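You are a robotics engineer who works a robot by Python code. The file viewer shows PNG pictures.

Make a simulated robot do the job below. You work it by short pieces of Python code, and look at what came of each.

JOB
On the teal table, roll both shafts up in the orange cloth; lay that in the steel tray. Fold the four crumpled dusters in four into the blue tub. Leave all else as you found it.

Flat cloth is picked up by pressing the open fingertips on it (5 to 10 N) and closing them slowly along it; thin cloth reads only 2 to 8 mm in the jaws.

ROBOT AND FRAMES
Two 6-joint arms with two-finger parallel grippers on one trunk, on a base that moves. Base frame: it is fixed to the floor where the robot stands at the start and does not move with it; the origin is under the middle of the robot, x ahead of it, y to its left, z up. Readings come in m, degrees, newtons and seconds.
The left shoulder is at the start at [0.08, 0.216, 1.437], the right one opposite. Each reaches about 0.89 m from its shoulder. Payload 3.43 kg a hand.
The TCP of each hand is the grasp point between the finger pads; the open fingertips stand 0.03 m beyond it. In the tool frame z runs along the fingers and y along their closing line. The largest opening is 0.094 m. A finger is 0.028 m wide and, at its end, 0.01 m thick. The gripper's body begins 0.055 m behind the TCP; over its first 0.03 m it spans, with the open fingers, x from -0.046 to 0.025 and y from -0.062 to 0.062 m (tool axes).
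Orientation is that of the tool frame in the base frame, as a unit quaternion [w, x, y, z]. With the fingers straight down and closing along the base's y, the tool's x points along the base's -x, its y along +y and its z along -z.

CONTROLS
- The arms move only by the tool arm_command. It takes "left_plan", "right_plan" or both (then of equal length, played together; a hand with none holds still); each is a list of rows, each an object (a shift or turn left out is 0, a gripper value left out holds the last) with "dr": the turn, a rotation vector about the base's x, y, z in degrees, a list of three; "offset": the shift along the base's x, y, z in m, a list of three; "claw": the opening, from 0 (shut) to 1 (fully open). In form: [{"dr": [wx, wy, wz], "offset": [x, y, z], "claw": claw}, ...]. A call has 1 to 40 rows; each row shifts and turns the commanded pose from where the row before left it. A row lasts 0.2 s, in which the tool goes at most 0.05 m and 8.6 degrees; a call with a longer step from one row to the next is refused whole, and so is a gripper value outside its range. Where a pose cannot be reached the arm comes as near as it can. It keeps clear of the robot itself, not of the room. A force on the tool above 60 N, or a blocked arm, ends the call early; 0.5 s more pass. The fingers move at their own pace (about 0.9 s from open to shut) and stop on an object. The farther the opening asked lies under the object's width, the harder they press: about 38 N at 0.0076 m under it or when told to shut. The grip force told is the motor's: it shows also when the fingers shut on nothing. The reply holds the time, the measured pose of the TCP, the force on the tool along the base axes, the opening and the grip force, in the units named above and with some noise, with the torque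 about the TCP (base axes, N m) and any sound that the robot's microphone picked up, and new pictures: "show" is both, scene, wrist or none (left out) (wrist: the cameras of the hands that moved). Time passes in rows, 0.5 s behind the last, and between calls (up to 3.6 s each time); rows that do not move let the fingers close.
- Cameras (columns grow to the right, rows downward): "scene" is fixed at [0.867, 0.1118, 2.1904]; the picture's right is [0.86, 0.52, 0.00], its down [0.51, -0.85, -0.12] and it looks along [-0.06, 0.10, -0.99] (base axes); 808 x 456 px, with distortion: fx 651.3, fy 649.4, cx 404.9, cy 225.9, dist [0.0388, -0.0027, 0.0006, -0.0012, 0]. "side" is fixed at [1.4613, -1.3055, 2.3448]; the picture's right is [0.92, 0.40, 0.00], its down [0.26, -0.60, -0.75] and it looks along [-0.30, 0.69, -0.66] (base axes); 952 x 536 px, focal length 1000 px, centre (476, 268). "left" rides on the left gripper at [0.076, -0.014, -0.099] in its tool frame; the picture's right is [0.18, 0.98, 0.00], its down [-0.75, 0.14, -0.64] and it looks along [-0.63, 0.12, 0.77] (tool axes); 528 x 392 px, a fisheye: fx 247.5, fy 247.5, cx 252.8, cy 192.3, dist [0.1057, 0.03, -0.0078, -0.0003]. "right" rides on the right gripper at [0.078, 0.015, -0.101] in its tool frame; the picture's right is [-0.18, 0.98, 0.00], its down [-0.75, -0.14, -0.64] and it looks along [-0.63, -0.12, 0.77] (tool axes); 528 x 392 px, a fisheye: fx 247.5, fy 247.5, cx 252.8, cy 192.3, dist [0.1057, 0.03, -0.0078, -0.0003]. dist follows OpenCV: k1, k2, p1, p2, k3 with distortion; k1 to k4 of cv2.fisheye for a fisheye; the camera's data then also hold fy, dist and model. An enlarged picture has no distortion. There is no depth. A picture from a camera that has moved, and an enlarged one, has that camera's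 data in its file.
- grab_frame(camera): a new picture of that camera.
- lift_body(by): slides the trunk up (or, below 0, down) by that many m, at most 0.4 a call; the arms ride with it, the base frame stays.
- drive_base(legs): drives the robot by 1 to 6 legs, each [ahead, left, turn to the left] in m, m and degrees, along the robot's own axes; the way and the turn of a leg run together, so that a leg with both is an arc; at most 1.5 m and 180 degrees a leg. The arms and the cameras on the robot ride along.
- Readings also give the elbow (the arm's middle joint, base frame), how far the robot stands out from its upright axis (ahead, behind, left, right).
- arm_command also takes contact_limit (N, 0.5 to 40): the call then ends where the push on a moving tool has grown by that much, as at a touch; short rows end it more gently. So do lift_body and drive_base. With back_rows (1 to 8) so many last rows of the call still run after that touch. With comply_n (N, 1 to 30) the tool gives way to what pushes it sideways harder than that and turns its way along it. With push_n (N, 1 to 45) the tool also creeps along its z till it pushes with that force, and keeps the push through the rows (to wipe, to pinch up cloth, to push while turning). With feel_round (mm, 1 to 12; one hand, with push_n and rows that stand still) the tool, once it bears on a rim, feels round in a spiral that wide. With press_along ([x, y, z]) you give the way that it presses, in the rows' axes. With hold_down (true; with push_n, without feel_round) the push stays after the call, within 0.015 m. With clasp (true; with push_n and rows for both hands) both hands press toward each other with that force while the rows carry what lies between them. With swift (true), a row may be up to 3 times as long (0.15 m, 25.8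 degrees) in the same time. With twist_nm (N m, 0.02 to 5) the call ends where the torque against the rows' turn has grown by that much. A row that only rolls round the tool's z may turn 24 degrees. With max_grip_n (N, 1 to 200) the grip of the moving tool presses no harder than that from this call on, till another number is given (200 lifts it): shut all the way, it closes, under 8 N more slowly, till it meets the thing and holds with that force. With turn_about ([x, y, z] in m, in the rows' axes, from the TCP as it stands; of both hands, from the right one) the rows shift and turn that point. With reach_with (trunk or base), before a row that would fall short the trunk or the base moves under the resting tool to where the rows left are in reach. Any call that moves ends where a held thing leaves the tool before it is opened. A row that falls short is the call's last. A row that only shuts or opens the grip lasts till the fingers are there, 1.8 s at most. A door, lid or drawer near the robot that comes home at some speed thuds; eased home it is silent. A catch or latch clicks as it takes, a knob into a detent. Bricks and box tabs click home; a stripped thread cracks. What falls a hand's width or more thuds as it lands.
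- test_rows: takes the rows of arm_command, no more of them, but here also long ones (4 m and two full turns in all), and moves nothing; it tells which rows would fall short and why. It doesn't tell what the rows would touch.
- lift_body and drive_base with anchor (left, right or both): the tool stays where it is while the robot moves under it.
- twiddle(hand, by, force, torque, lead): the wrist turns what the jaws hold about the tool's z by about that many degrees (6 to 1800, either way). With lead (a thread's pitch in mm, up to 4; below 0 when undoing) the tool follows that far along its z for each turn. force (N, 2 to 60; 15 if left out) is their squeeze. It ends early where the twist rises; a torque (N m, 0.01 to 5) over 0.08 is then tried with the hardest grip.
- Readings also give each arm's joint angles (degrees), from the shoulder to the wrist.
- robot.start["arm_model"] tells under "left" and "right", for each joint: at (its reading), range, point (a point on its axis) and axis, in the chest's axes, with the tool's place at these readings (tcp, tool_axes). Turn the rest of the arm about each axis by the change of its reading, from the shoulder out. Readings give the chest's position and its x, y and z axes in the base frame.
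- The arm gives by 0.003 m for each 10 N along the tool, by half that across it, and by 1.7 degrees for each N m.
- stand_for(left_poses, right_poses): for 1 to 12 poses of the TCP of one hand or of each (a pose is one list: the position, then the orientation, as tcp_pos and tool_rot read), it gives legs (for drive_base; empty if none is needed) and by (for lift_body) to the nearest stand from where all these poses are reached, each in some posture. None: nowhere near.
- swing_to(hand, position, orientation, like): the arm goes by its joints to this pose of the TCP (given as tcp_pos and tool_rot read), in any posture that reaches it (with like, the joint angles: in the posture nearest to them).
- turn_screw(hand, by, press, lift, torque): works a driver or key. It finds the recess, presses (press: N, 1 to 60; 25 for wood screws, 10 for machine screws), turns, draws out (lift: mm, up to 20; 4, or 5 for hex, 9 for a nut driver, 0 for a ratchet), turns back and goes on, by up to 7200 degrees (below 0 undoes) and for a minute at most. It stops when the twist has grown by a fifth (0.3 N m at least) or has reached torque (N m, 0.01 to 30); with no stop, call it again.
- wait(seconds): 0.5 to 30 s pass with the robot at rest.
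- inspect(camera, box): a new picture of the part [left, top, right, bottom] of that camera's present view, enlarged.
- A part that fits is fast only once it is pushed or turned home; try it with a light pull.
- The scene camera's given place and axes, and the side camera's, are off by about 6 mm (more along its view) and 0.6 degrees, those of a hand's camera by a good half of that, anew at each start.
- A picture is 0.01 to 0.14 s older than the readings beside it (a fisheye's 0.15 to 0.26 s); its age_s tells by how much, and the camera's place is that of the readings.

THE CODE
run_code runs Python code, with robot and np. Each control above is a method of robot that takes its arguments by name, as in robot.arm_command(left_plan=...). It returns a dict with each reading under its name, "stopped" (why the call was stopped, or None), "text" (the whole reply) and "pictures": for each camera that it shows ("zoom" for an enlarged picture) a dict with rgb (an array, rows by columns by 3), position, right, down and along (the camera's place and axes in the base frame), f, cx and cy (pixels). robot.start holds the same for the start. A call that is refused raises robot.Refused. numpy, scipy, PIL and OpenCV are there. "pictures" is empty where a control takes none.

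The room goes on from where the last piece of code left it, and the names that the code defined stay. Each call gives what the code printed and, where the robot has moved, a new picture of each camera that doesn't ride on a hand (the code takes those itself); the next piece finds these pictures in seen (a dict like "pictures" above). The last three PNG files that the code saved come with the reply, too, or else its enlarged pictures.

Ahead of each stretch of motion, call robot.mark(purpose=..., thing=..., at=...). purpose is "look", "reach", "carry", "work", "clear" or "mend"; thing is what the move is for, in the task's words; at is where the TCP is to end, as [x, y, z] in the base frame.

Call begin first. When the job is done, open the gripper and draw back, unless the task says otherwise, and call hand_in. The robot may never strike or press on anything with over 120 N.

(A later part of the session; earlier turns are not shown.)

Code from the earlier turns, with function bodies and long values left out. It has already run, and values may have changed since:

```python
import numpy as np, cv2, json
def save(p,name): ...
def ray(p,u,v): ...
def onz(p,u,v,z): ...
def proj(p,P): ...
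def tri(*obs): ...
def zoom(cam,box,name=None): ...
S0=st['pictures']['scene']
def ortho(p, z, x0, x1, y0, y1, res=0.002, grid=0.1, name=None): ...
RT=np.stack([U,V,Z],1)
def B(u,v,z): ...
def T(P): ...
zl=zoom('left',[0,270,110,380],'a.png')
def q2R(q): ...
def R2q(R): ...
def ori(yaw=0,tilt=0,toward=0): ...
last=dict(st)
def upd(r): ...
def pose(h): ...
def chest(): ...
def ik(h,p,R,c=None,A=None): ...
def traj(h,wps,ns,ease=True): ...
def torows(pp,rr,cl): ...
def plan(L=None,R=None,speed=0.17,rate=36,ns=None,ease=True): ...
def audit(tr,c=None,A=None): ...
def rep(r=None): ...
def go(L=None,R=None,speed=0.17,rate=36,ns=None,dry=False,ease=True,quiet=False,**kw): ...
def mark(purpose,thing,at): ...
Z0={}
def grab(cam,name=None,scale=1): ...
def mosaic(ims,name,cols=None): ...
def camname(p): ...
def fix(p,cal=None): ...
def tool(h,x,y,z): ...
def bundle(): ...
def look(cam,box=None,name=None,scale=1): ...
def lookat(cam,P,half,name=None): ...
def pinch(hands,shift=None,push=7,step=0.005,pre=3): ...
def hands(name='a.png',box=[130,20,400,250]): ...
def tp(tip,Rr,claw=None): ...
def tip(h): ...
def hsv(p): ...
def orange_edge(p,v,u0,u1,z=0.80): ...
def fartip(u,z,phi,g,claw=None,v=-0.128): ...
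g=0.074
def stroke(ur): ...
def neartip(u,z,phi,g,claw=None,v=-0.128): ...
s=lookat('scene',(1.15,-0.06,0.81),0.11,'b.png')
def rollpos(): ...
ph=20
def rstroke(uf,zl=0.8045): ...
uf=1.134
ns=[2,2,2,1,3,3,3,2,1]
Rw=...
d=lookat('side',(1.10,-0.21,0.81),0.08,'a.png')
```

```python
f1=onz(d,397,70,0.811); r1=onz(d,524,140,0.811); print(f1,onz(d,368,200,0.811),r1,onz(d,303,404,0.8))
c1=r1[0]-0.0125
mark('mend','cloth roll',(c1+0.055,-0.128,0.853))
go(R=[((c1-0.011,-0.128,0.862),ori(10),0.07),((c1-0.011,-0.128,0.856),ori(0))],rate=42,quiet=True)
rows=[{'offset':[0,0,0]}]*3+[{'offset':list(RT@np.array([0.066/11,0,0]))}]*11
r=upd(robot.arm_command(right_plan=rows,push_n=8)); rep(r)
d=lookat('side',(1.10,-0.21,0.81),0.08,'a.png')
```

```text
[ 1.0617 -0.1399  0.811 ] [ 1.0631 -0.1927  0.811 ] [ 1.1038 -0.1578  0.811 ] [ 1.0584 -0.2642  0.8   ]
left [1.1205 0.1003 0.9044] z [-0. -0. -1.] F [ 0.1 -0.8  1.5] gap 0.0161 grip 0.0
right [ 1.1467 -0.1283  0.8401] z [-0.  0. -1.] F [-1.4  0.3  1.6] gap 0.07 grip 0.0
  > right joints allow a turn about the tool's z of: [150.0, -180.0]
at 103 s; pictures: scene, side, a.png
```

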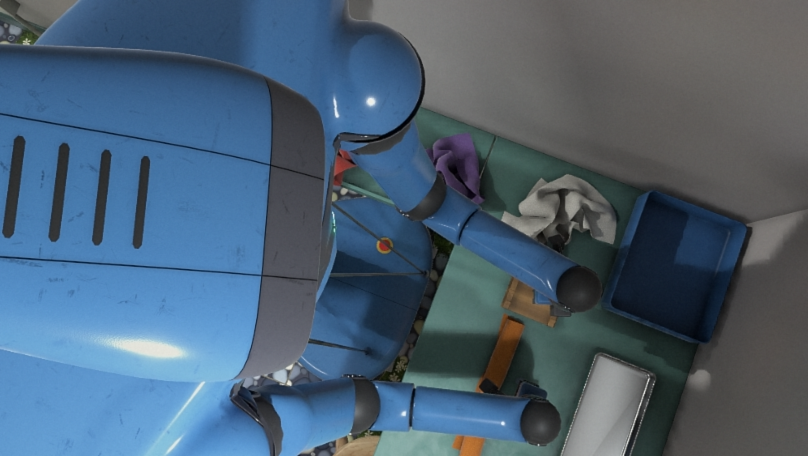

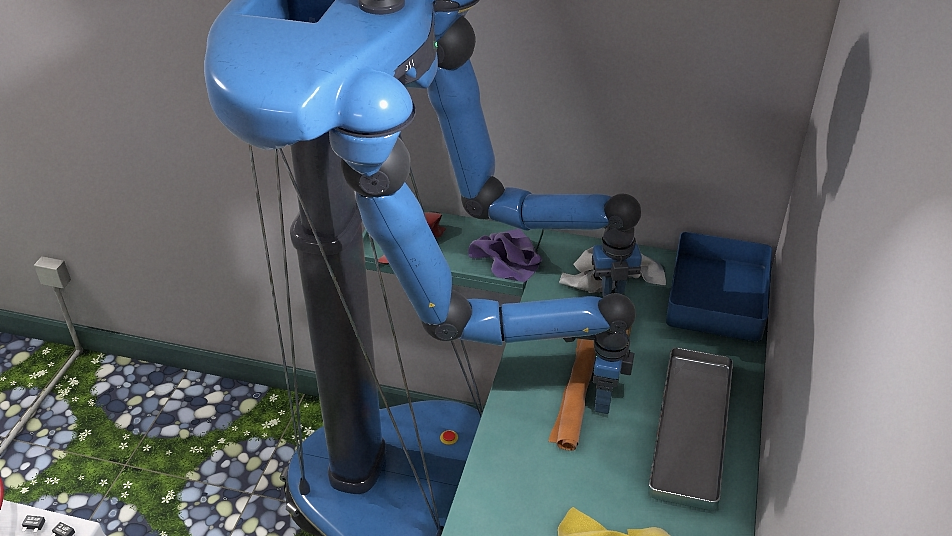

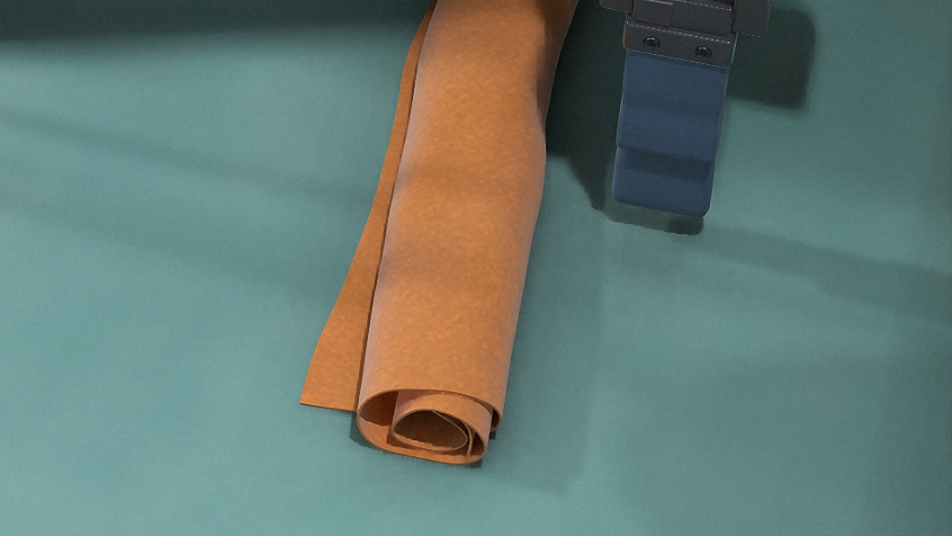

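```python
s=lookat('scene',(1.09,-0.06,0.81),0.12)
f1=onz(d,415,80,0.811); r1=onz(d,546,150,0.811); print(f1,onz(d,392,210,0.811),r1, onz(d,430,465,0.802))
uc=(f1[0]+r1[0])/2
# tray rim from the start pictures
dc=fix(Z0['d_cloth']); sc=fix(S0)
for a,b in [((596,353),(598,71)),((655,373),(742,98))]: print('rim',tri((sc,*a),(dc,*b)))
print([onz(dc,*q,0.83).round(3) for q in [(538,412),(708,450),(590,75),(742,98)]])
mark('reach','cloth roll',(uc,-0.127,0.833))
Rw=[((1.14,-0.128,0.868),ori(15),0.06),tp((uc+0.003,-0.127,0.838),ori(86,7,0)),tp((uc,-0.127,0.8055),ori(90,7,0))]
go(R=Rw,speed=[0.1,0.1,0.06],rate=42,quiet=True)
r=upd(robot.arm_command(right_plan=[{'claw':0}],max_grip_n=25)); rep(r)
d=lookat('side',(1.10,-0.21,0.81),0.08,'a.png')
```

```text
[ 1.0677 -0.1425  0.811 ] [ 1.0707 -0.1947  0.811 ] [ 1.1109 -0.1601  0.811 ] [ 1.0984 -0.2785  0.802 ]
rim (array([1.2655, 0.0252, 0.8262]), np.float64(0.003032406875903569))
rim (array([1.3893, 0.0313, 0.8202]), np.float64(0.0005581970608003402))
[array([ 1.263, -0.344,  0.83 ]), array([ 1.388, -0.346,  0.83 ]), array([1.262, 0.017, 0.83 ]), array([1.389, 0.022, 0.83 ])]
left [1.1202 0.1002 0.9046] z [-0. -0. -1.] F [ 0.1 -0.7  1.5] gap 0.0161 grip 0.0
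right [ 1.0852 -0.1266  0.8355] z [ 0.12  0.   -0.99] F [-1.1  0.2  4. ] gap 0.0343 grip 22.4
  > right joints allow a turn about the tool's z of: [240.0, -100.0]
at 108 s; pictures: scene, side, a.png
```

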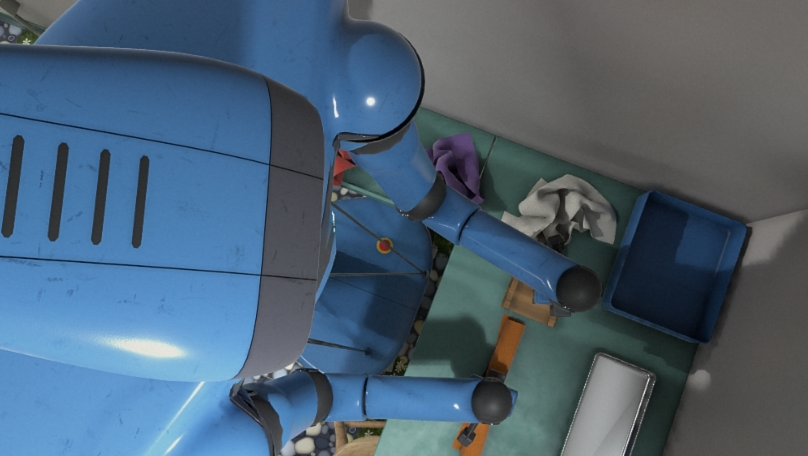

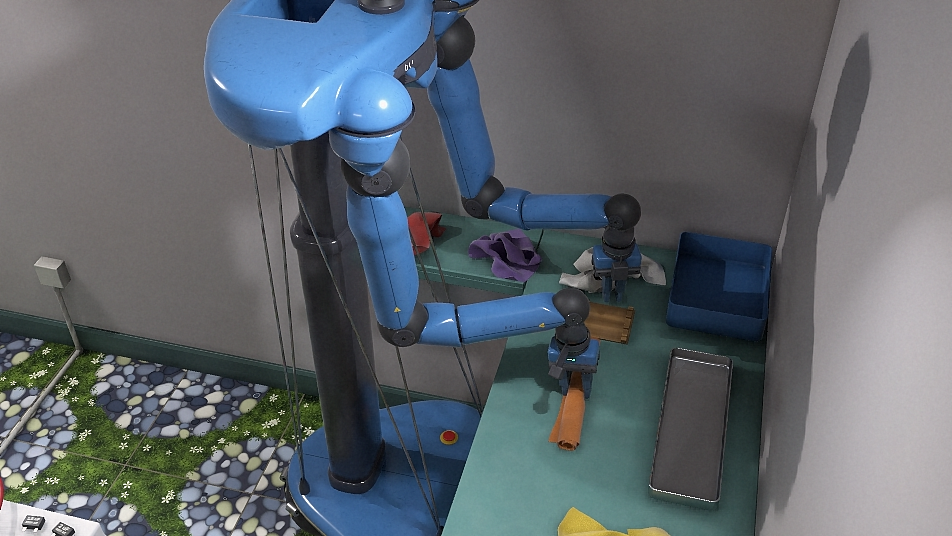

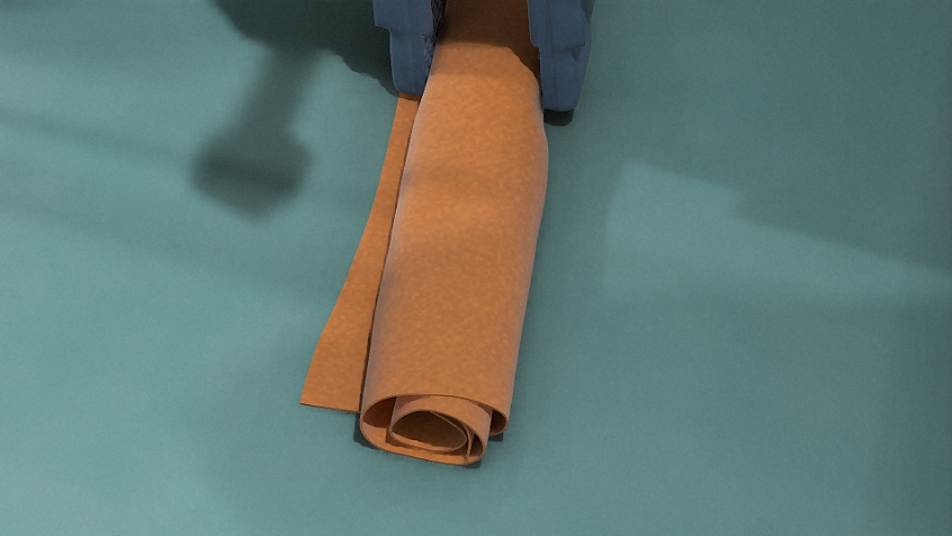

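```python
Rw=[tp((1.092,-0.127,0.822),ori(90,7,0)),tp((1.16,-0.14,0.868),ori(90,12,0)),tp((1.285,-0.160,0.868),ori(90,13,0)),tp((1.315,-0.161,0.835),ori(90,13,0)),tp((1.336,-0.161,0.815),ori(90,12,0))]
sp=[0.04,0.12,0.14,0.07,0.05]
go(R=Rw,speed=sp,dry=True)
mark('carry','cloth roll',tp((1.338,-0.161,0.809),ori(90,12,0))[0])
r=go(R=Rw,speed=sp)
if not r['stopped']:
    go(R=[tp((1.340,-0.161,0.805),ori(90,12,0))],speed=0.014,contact_limit=6)
d=lookat('side',(1.32,-0.23,0.81),0.11,'a.png')
```

```text
right n 19 jmin [-20.  -2.  43.  -3. -96. -81.] jmax [ -9.  38. 103.  -2. -69. -70.] short 0.000 elbow zmin 1.034 vmax -0.208 wrist vmax -0.127 umax 1.287 zmin 1.039
rows [3 4 5 4 3]
every row is in reach
left [1.1206 0.1    0.9043] z [-0. -0. -1.] F [ 0.1 -0.7  1.5] gap 0.0161 grip 0.2
right [ 1.3303 -0.1614  0.8437] z [ 0.21 -0.   -0.98] F [-2.   0.1 -1.3] gap 0.0341 grip 21.7
  > right joints allow a turn about the tool's z of: [250.0, -90.0]
left [1.1206 0.1001 0.9043] z [-0. -0. -1.] F [-0.2 -0.6  1.5] gap 0.0161 grip 0.0
right [ 1.3316 -0.1614  0.8417] z [ 0.21 -0.   -0.98] F [-0.9  0.1  1.6] gap 0.0341 grip 22.4
STOPPED: stopped in row 4 (right hand): the force on the tool changed by as much as was asked; the commanded pose now lies on the row's line, as far along as the tool got
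  > right joints allow a turn about the tool's z of: [250.0, -90.0]
  > stopped in row 4 (right hand): the force on the tool changed by as much as was asked; the commanded pose now lies on the row's line, as far along as the tool got
at 114 s; pictures: scene, side, a.png
```

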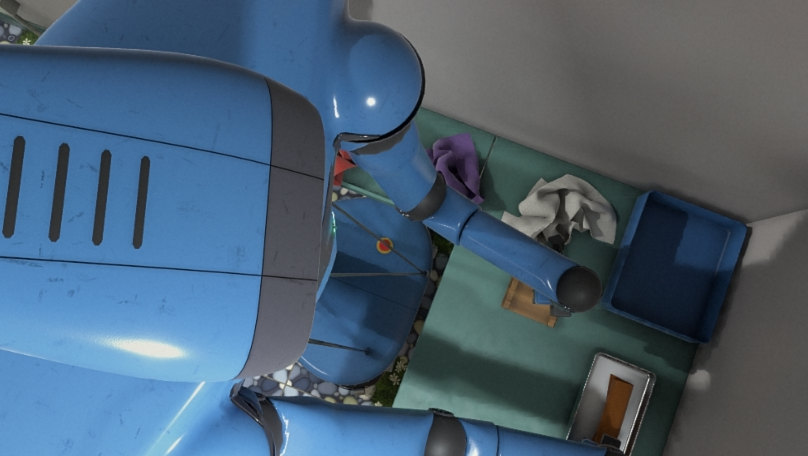

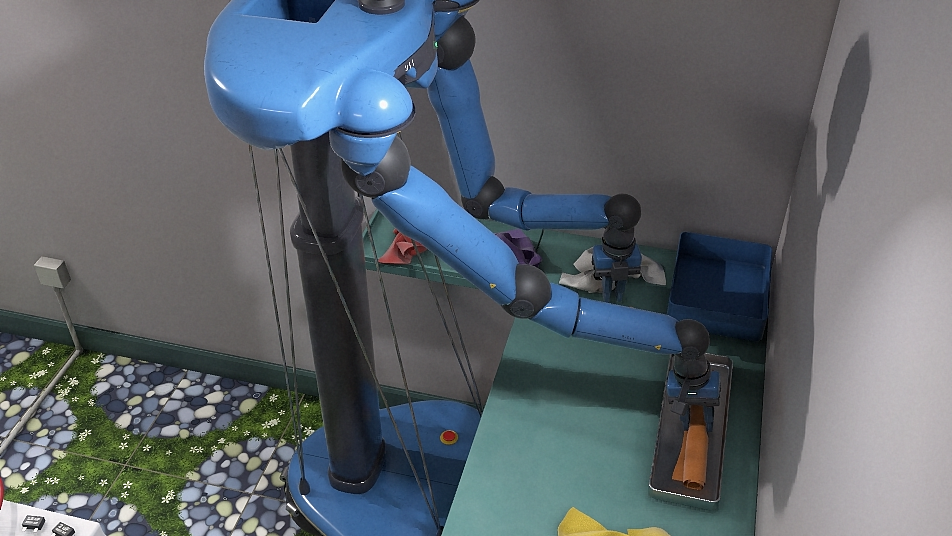

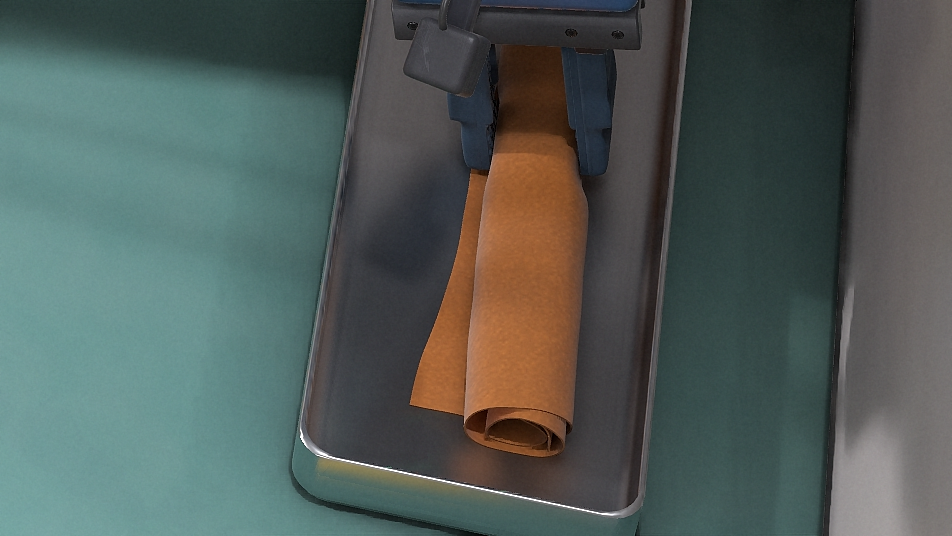

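```python
zl['cam']='left'; zlf=fix(zl); print([onz(zlf,*q,0.805).round(3) for q in [(233,235),(350,215),(320,297),(283,262)]])
print(onz(dc,347,464,0.803))
mark('clear','cloth roll',(1.325,-0.165,0.89))
R12=ori(90,12,0)
go(R=[tp((1.337,-0.161,0.8135),R12,0.048),tp((1.337,-0.161,0.815),R12),tp((1.328,-0.163,0.853),R12)],ns=[1,2,2],quiet=True,max_grip_n=200)
mark('reach','yellow duster',(1.16,-0.43,0.95))
Rw=[((1.27,-0.27,0.935),ori(90,8,0),0.03),((1.19,-0.44,0.955),ori(90,4,0))]
go(R=Rw,speed=0.2)
pr=look('right',name='a.png',scale=1.6); d=lookat('side',(1.32,-0.16,0.81),0.17,'b.png')
```

```text
[array([ 1.207, -0.581,  0.805]), array([ 1.12 , -0.378,  0.805]), array([ 1.552, -0.676,  0.805]), array([ 1.336, -0.598,  0.805])]
[ 1.1321 -0.4055  0.803 ]
left [1.1202 0.1001 0.9045] z [-0. -0. -1.] F [ 0.2 -1.1  1.2] gap 0.0161 grip 0.1
right [ 1.1906 -0.4401  0.9545] z [ 0.07 -0.   -1.  ] F [-0.2  0.8  1.7] gap 0.0301 grip 0.0
  > right joints allow a turn about the tool's z of: [280.0, -60.0]
at 118 s; pictures: scene, side, a.png, b.png
```

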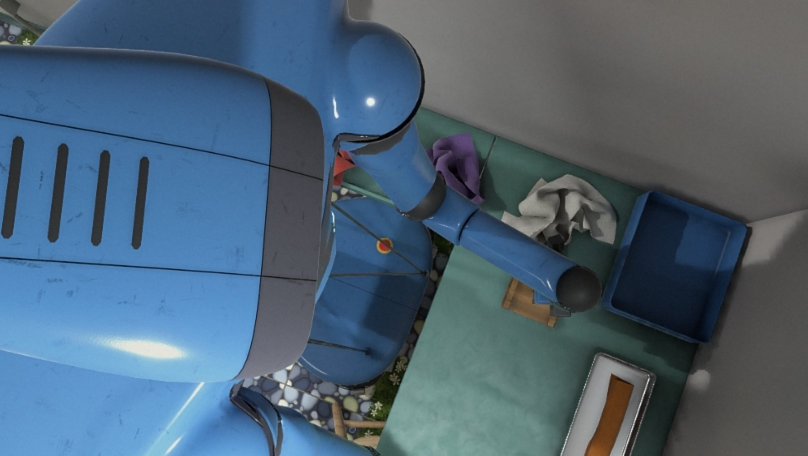

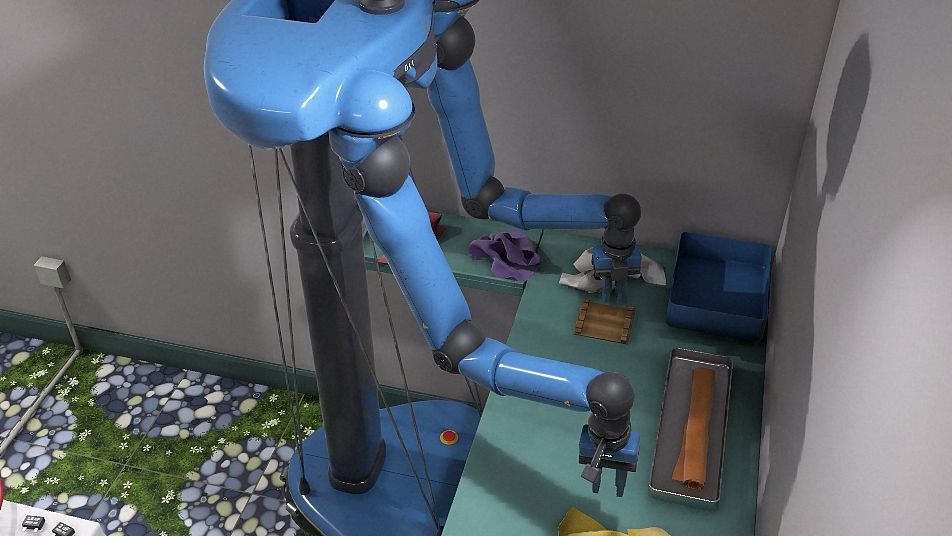

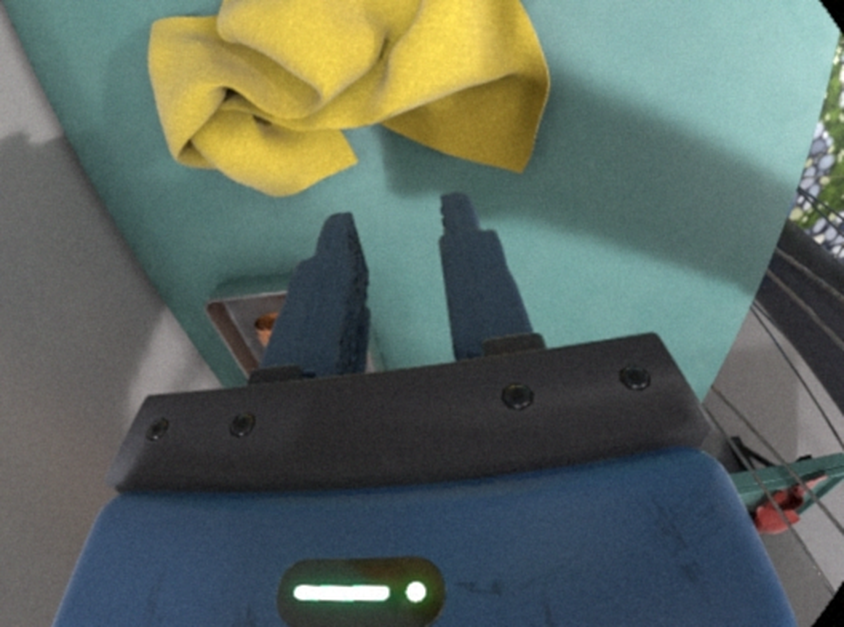

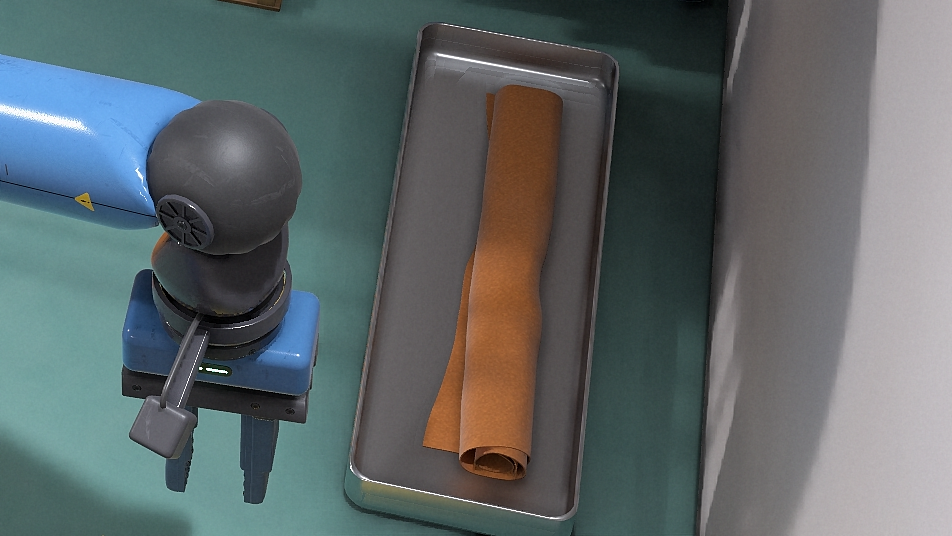

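```python
pr=look('right',[60,0,400,100]); pr2=look('right',[220,10,380,130]); mosaic([pr,pr2],'a.png')
d=look('side',[540,470,690,536],'b.png')
ortho(pr,0.803,1.05,1.42,-0.70,-0.33,0.0006,grid=0.05,name='c.png')
```

```text
a.png tile 528 528
at 118 s; pictures: a.png, b.png, c.png
```

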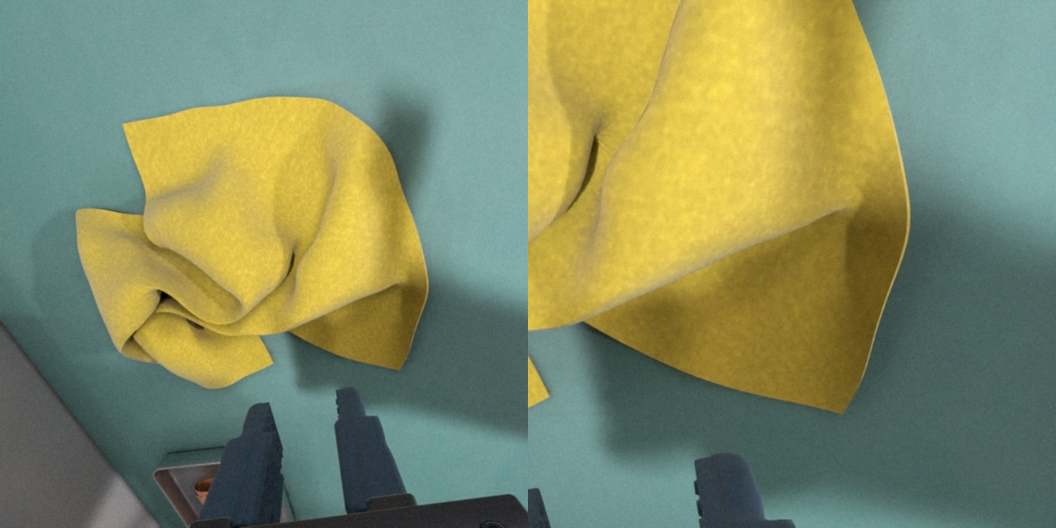

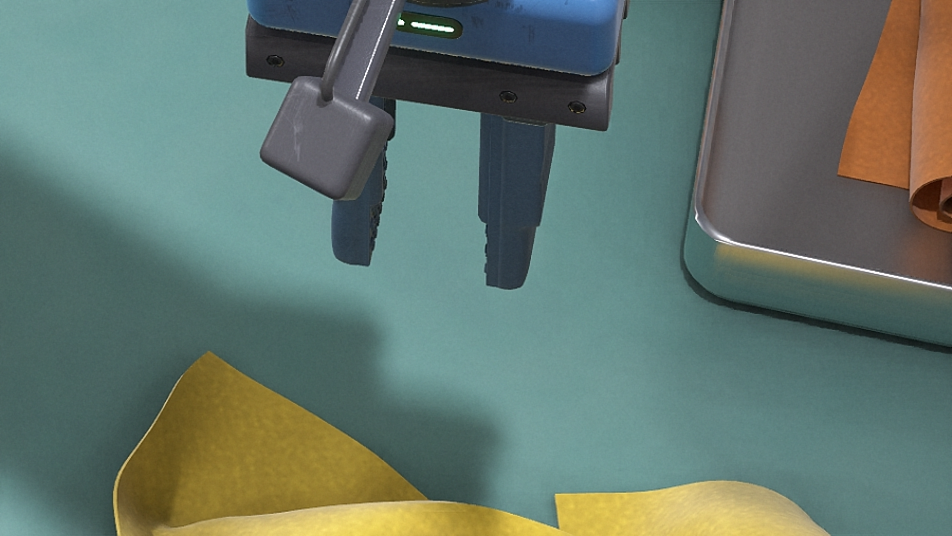

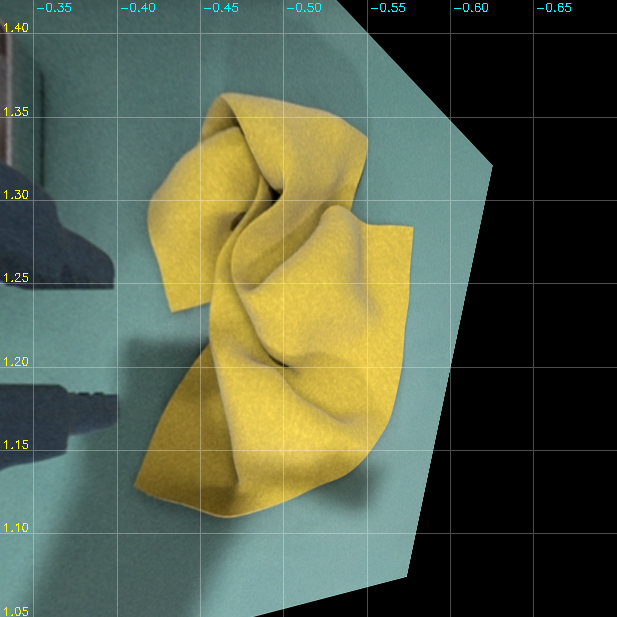

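```python
y1,e=tri((pr2,317,413),(d,209,351)); print(y1,e, tri((pr2,379,225),(d,115,495)))
def corner_pose(c,az,g=0.030,inset=0.006):
    """c: corner tip, az: azimuth of the diagonal into the cloth; returns tip-centre xy"""
    dv=np.array([np.cos(np.radians(az)),np.sin(np.radians(az)),0]); return np.array([c[0],c[1],0])+dv*(inset+g/2),dv
pc,dv=corner_pose(y1,-68)
mark('reach','yellow duster, corner',(pc[0],pc[1],0.834))
Rw=[((pc[0]+0.006,pc[1],0.885),ori(30)),((pc[0],pc[1],0.838),ori(22))]
go(R=Rw,speed=[0.15,0.09],rate=42)
pr=look('right',[130,20,400,250],'a.png')
```

```text
[ 1.132  -0.4177  0.8211] 0.0012746382549381785 (array([ 1.1147, -0.4683,  0.8156]), np.float64(0.0013622537086834176))
left [1.1203 0.1002 0.9045] z [-0. -0. -1.] F [ 0.3 -1.2  1.1] gap 0.0161 grip 0.0
right [ 1.1398 -0.4374  0.8382] z [-0. -0. -1.] F [-1.8 -0.6  2. ] gap 0.0301 grip 0.1
  > right joints allow a turn about the tool's z of: [220.0, -120.0]
at 121 s; pictures: scene, side, a.png
```

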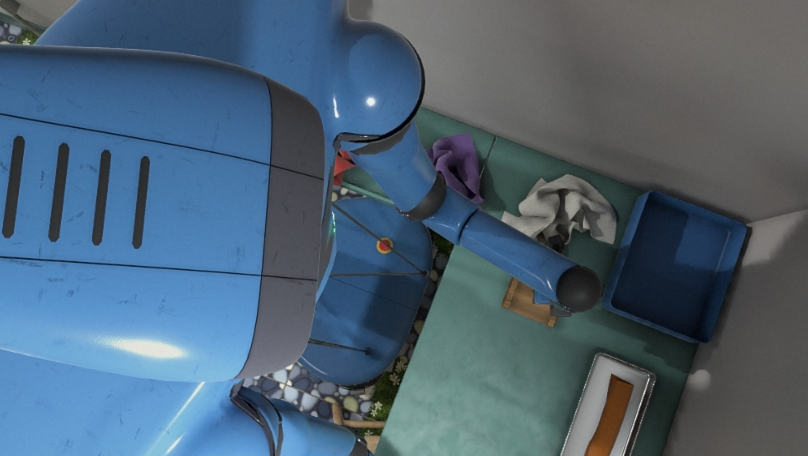

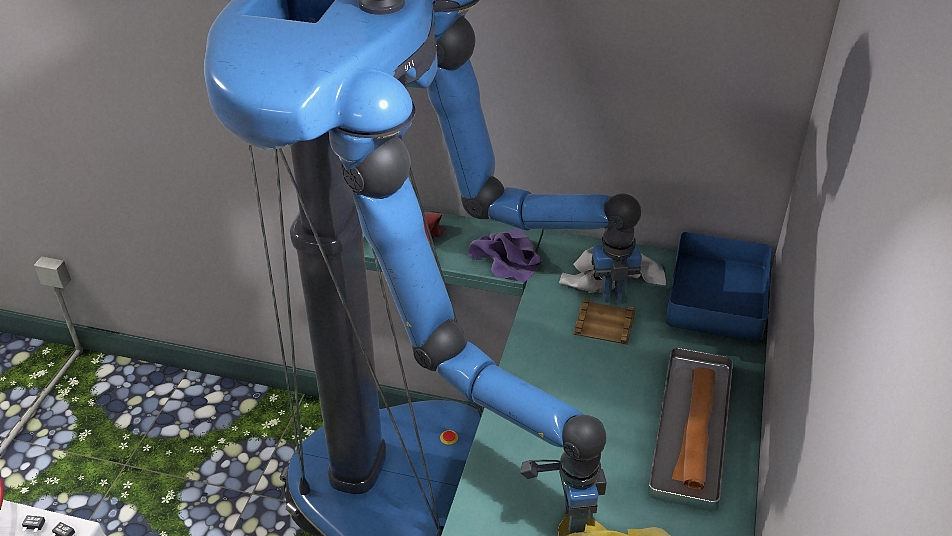

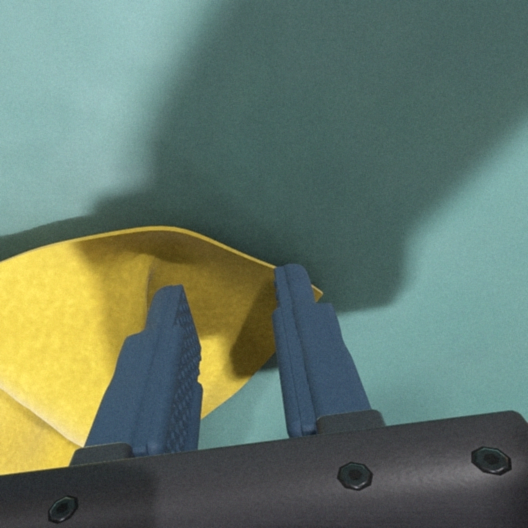

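```python
print(onz(pr,323,294,0.806))
ctip=onz(pr,323,294,0.806)
pc2=np.array([ctip[0],ctip[1],0])+dv*(0.030-0.018)
Rw=[((pc[0]-dv[0]*0.004,pc[1]-dv[1]*0.004,0.853),None,0.036),((pc2[0],pc2[1],0.852),),((pc2[0],pc2[1],0.836),)]
go(R=Rw,ns=[2,2,2]); print(pc,pc2)
pr=look('right',[130,20,400,250],'a.png')
```

```text
[ 1.1279 -0.4079  0.806 ]
left [1.1203 0.1001 0.9045] z [-0. -0. -1.] F [ 0.2 -1.2  1.1] gap 0.0161 grip 0.1
right [ 1.1323 -0.4186  0.8357] z [-0. -0. -1.] F [-0.3 -1.8  2.6] gap 0.0363 grip 0.1
  > right joints allow a turn about the tool's z of: [210.0, -120.0]
[ 1.1399 -0.4372  0.    ] [ 1.1324 -0.4191  0.    ]
at 123 s; pictures: scene, side, a.png
```

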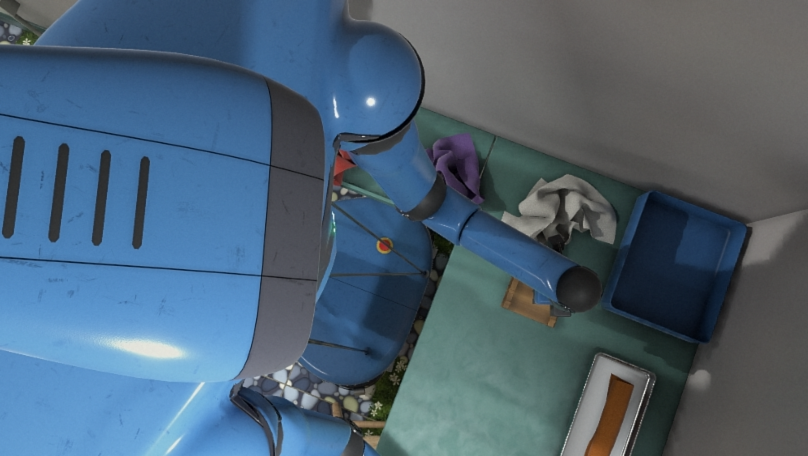

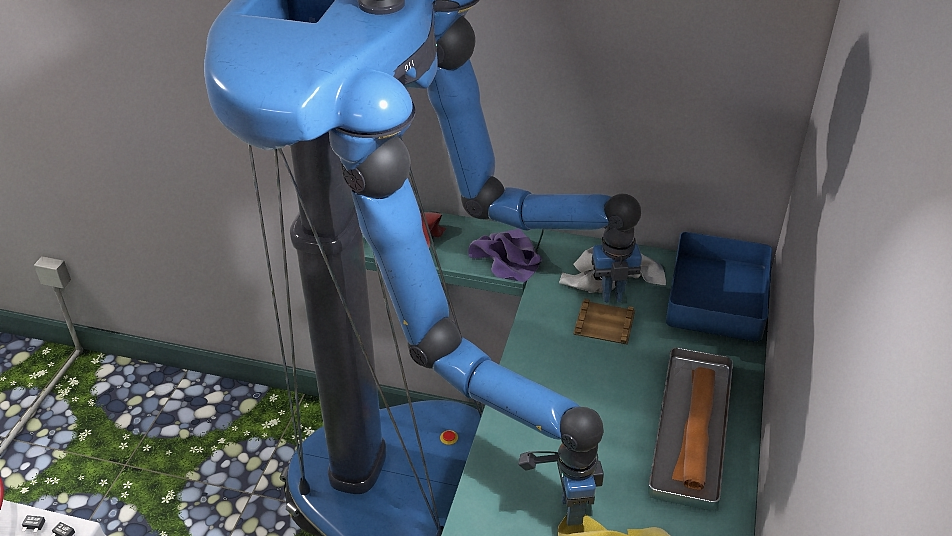

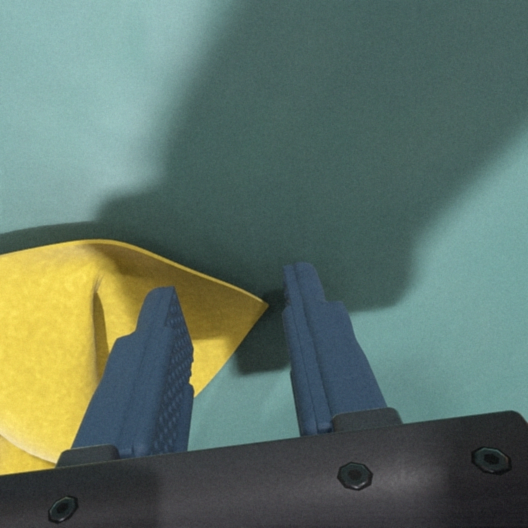

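```python
mark('reach','yellow duster, corner',(pc2[0]+dv[0]*0.015,pc2[1]+dv[1]*0.015,0.831))
pinch(['right'],{'right':dv*0.015},push=7)
pr=look('right',[170,60,340,200],'a.png')
```

```text
left [1.1199 0.1006 0.9046] z [-0. -0. -1.] F [ 0.2 -1.2  1.1] gap 0.0161 grip 0.0
right [ 1.1382 -0.4316  0.8314] z [-0.  0. -1.] F [-2.2  2.3  8. ] gap 0.002 grip 19.1
  > right joints allow a turn about the tool's z of: [210.0, -120.0]
at 126 s; pictures: scene, side, a.png
```

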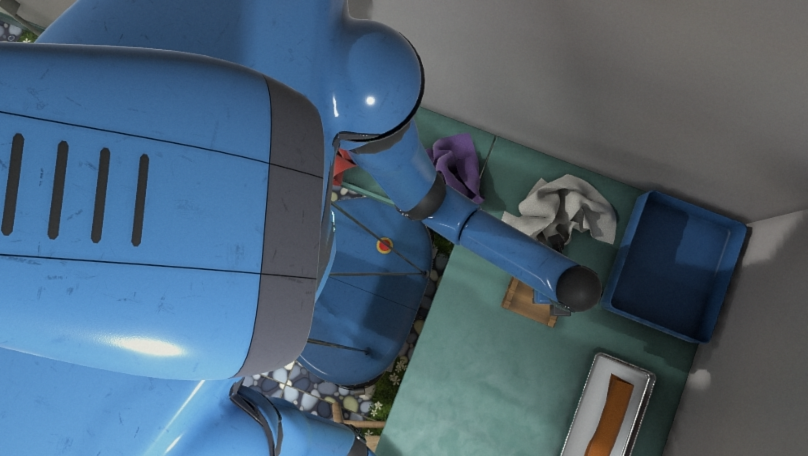

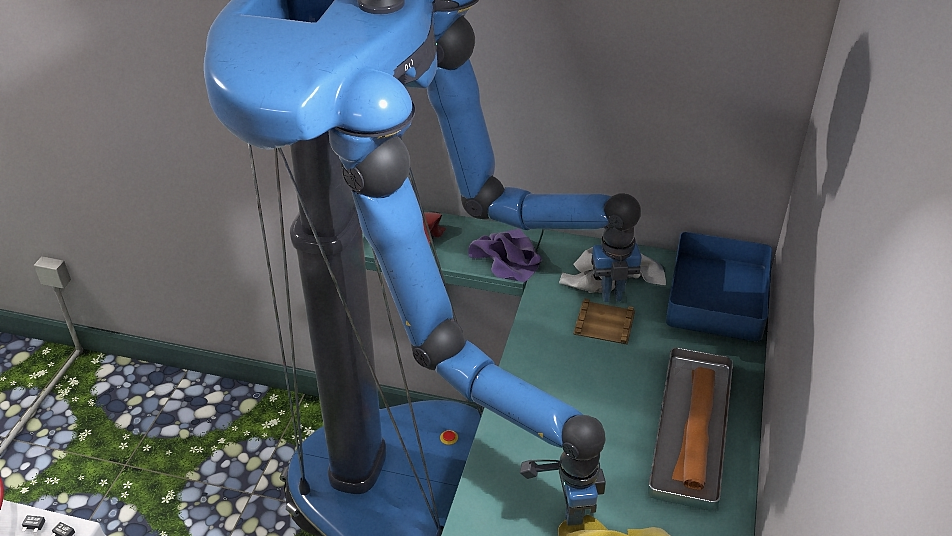

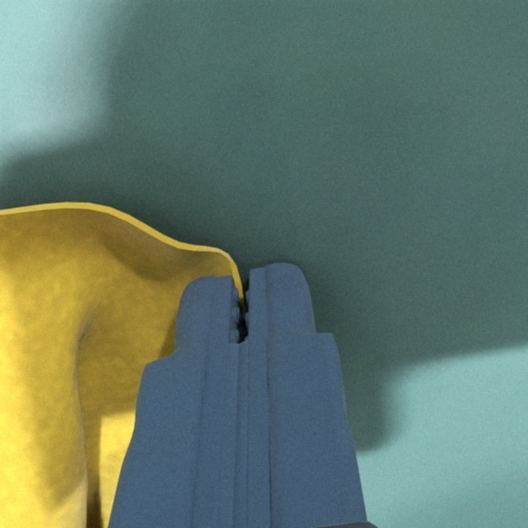

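```python
print(chest()[0],last['trunk travel left (down, up)'])
c0,A0=chest()
for dzs in (0,0.05):
  for u in (1.10,1.15,1.19):
    for t,tw in ((55,0),(65,0),(65,40),(75,40),(75,75)):
        w=tp((u,-0.19,1.21),ori(90,t,tw)); k=ik('right',w[0],w[1],c0+np.array([0,0,dzs]),A0)
        print(dzs,u,t,tw,k['j'].round(0),k['elbow'].round(2))
```

```text
[ 0.6542 -0.0308  1.3972] [-0.729, 0.111]
0 1.1 55 0 [ -18.    7.  161.  -16. -114.  -86.] [ 0.81 -0.22  1.04]
0 1.1 65 0 [-20.  -6. 162. -18. -93. -82.] [ 0.74 -0.25  1.03]
0 1.1 65 40 [  22.    2.  153.   55. -102.  -72.] [ 0.78 -0.27  1.04]
0 1.1 75 40 [ 25.  -6. 151.  61. -89. -82.] [ 0.73 -0.25  1.03]
0 1.1 75 75 [  28.   12.  127.   90. -110.  -57.] [ 0.84 -0.3   1.05]
0 1.15 55 0 [ -14.   11.  153.  -12. -110.  -86.] [ 0.84 -0.22  1.05]
0 1.15 65 0 [-15.   1. 154. -14. -91. -84.] [ 0.78 -0.23  1.04]
0 1.15 65 40 [ 18.   8. 145.  51. -99. -73.] [ 0.82 -0.27  1.04]
0 1.15 75 40 [ 21.   1. 143.  57. -86. -81.] [ 0.77 -0.26  1.04]
0 1.15 75 75 [  25.   18.  119.   86. -107.  -60.] [ 0.87 -0.31  1.06]
0 1.19 55 0 [ -12.   15.  146.  -10. -106.  -86.] [ 0.86 -0.22  1.06]
0 1.19 65 0 [-13.   6. 148. -12. -89. -84.] [ 0.81 -0.23  1.04]
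0 1.19 65 40 [ 16.  12. 138.  49. -97. -74.] [ 0.84 -0.28  1.05]
0 1.19 75 40 [ 18.   6. 137.  55. -84. -81.] [ 0.8  -0.27  1.04]
0 1.19 75 75 [  23.   23.  111.   84. -106.  -63.] [ 0.9  -0.31  1.08]
0.05 1.1 55 0 [-18.  -6. 158. -15. -98. -81.] [ 0.73 -0.25  1.08]
0.05 1.1 65 0 [-20. -17. 157. -19. -77. -77.] [ 0.67 -0.27  1.09]
0.05 1.1 65 40 [ 22.  -7. 149.  53. -94. -83.] [ 0.73 -0.24  1.08]
0.05 1.1 75 40 [ 25. -14. 146.  62. -82. -93.] [ 0.69 -0.23  1.09]
0.05 1.1 75 75 [  28.    7.  123.   87. -109.  -67.] [ 0.81 -0.28  1.09]
0.05 1.15 55 0 [-14.   1. 150. -12. -97. -83.] [ 0.78 -0.24  1.09]
0.05 1.15 65 0 [-15.  -8. 150. -14. -78. -80.] [ 0.72 -0.25  1.08]
0.05 1.15 65 40 [ 18.  -0. 141.  50. -91. -82.] [ 0.77 -0.26  1.08]
0.05 1.15 75 40 [ 21.  -6. 139.  59. -80. -91.] [ 0.73 -0.25  1.08]
0.05 1.15 75 75 [  25.   13.  115.   84. -107.  -69.] [ 0.84 -0.3   1.1 ]
0.05 1.19 55 0 [-12.   6. 143. -10. -95. -84.] [ 0.81 -0.23  1.09]
0.05 1.19 65 0 [-13.  -2. 144. -12. -77. -82.] [ 0.76 -0.24  1.08]
0.05 1.19 65 40 [ 16.   5. 135.  48. -90. -82.] [ 0.8  -0.27  1.09]
0.05 1.19 75 40 [ 18.  -0. 132.  57. -78. -90.] [ 0.77 -0.26  1.08]
0.05 1.19 75 75 [  23.   18.  107.   82. -105.  -71.] [ 0.87 -0.3   1.12]
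at 126 s; pictures: none, as the robot has not moved
```

```python
Rw=[tp((1.14,-0.43,0.86),ori(20,4,50)),tp((1.15,-0.39,1.05),ori(-8,36,50)),tp((1.15,-0.21,1.205),ori(-40,68,50))]
Lw=[((1.115,0.10,0.915),None,0.04),tp((1.08,0.08,0.93),ori(-75,25,-65)),tp((1.04,0.04,0.96),ori(-65,60,-65))]
go(Lw,Rw,speed=[0.12,0.2,0.2],dry=True)
mark('work','yellow duster',Rw[-1][0])
go(Lw,Rw,speed=[0.12,0.2,0.2])
d=lookat('side',(1.15,-0.21,1.0),0.2,'a.png'); pl=look('left',name='b.png',scale=1.6)
```

```text
left n 16 jmin [ -13.  -21.  101.    0. -111.  -72.] jmax [ 10.   7. 125.  57. -84. -58.] short 0.000 elbow zmin 1.033 vmax 0.185 wrist vmax 0.224 umax 1.120 zmin 1.078
right n 16 jmin [  25.   10.   79.    0. -121.  -47.] jmax [ 38.  18. 137.  66. -93.  57.] short 0.000 elbow zmin 1.047 vmax -0.289 wrist vmax -0.377 umax 1.138 zmin 1.036
rows [3 6 7]
right hand would fall short: row 7, 8, 9, 10, 11, 12, 13, 14 (row 7: joint 5 at its end (1 is at the shoulder); short by 0.031 m and 6.0 degrees; another posture of the arm reaches the last pose; with reach_with the robot looks for a place from which the rows are in reach)
left [1.0898 0.0951 0.9456] z [ 0.12 -0.26 -0.96] F [ 0.4 -0.9  0.1] gap 0.04 grip 0.1
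right [ 1.1389 -0.4235  0.9825] z [ 0.21  0.29 -0.93] F [-0.9  1.8  1.6] gap 0.002 grip 19.4
  > right hand out of reach, approached as far as the arm can: row 7 (row 7: joint 5 at its end (1 is at the shoulder); short by 0.031 m and 6.0 degrees)
  > left joints allow a turn about the tool's z of: [110.0, -230.0]
  > right joints allow a turn about the tool's z of: [200.0, -140.0]
at 128 s; pictures: scene, side, a.png, b.png
```

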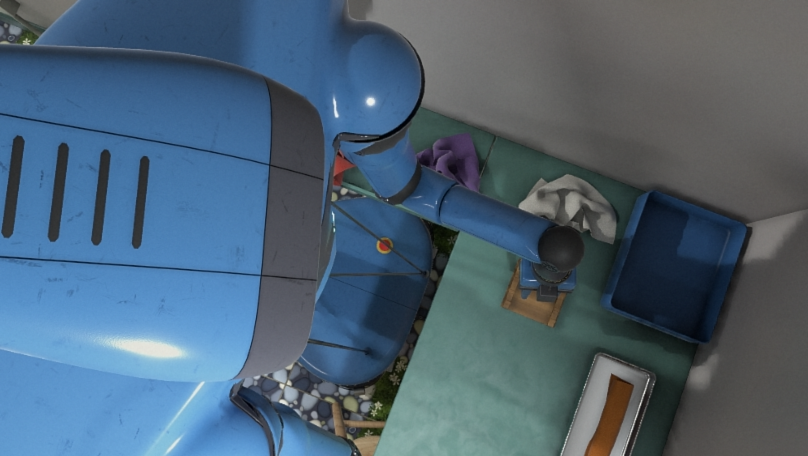

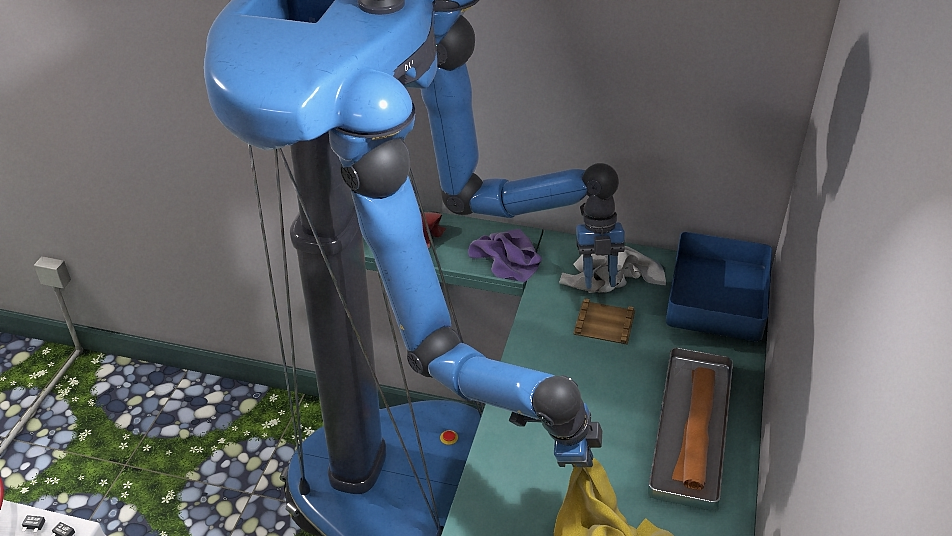

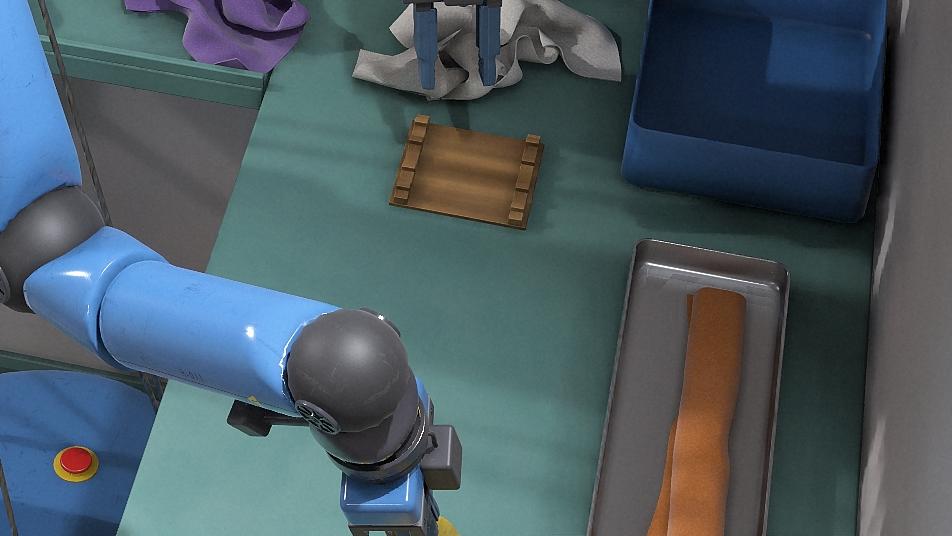

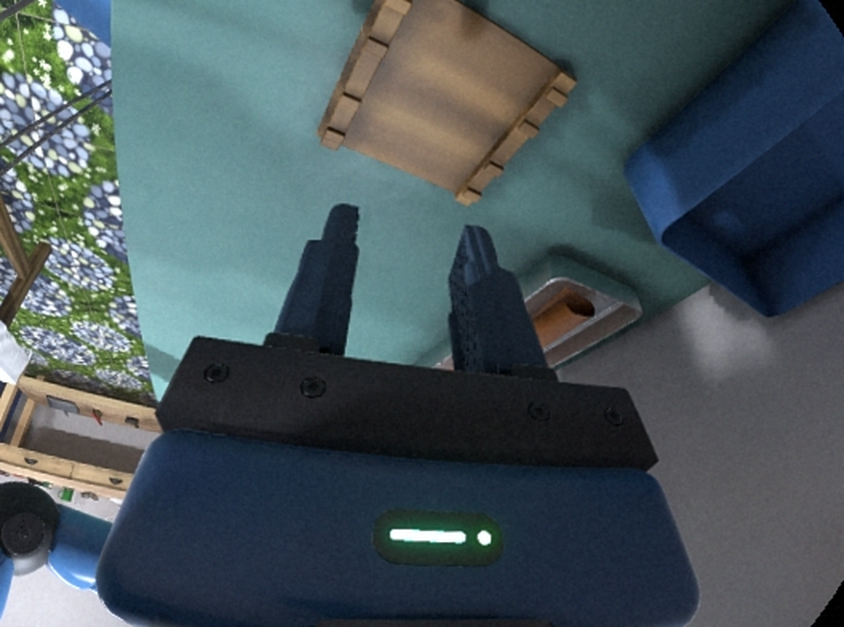

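```python
_go=go
def go(L=None,R=None,speed=0.17,rate=36,ns=None,dry=False,ease=True,quiet=False,check=True,**kw):
    if check and not dry:
        tr,n_=plan(L,R,speed,rate,ns,ease); args={h+'_plan':torows(*t)[:40] for h,t in tr.items()}
        t=robot.test_rows(**args)['text']
        bad=[]
        for h,(pp,rr,cl) in tr.items():
            for p_,r_ in zip(pp,rr):
                k=ik(h,p_,r_)
                if k['elbow'][1]>0.325 or k['wrist'][1]>0.33 or k['elbow'][2]<0.89: bad.append(h+' elbow/wrist near room'); break
        if 'every row is in reach' not in t or bad:
            audit(tr); print(n_); raise RuntimeError('NOT MOVED: '+t+str(bad))
    return _go(L,R,speed,rate,ns,dry,ease,quiet,**kw)
print(chest()[0])
Rw=[tp((1.165,-0.38,1.04),ori(-10,48,35)),tp((1.16,-0.21,1.205),ori(-40,70,48))]
Lw=[tp((1.07,0.07,0.935),ori(-72,32,-65)),tp((1.04,0.04,0.96),ori(-65,60,-65))]
go(Lw,Rw,speed=0.2)
d=lookat('side',(1.15,-0.21,1.0),0.2,'a.png'); pl=look('left',name='b.png',scale=1.6)
```

```text
[ 0.6545 -0.0316  1.3972]
left [1.0288 0.0637 0.9741] z [ 0.37 -0.79 -0.5 ] F [1.6 1.  1.1] gap 0.04 grip 0.1
right [ 1.1412 -0.2307  1.2146] z [ 0.63  0.7  -0.34] F [-2.9  1.   2.3] gap 0.0018 grip 18.6
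  > left joints allow a turn about the tool's z of: [100.0, -240.0]
  > right joints allow a turn about the tool's z of: [110.0, -220.0]
at 132 s; pictures: scene, side, a.png, b.png
```

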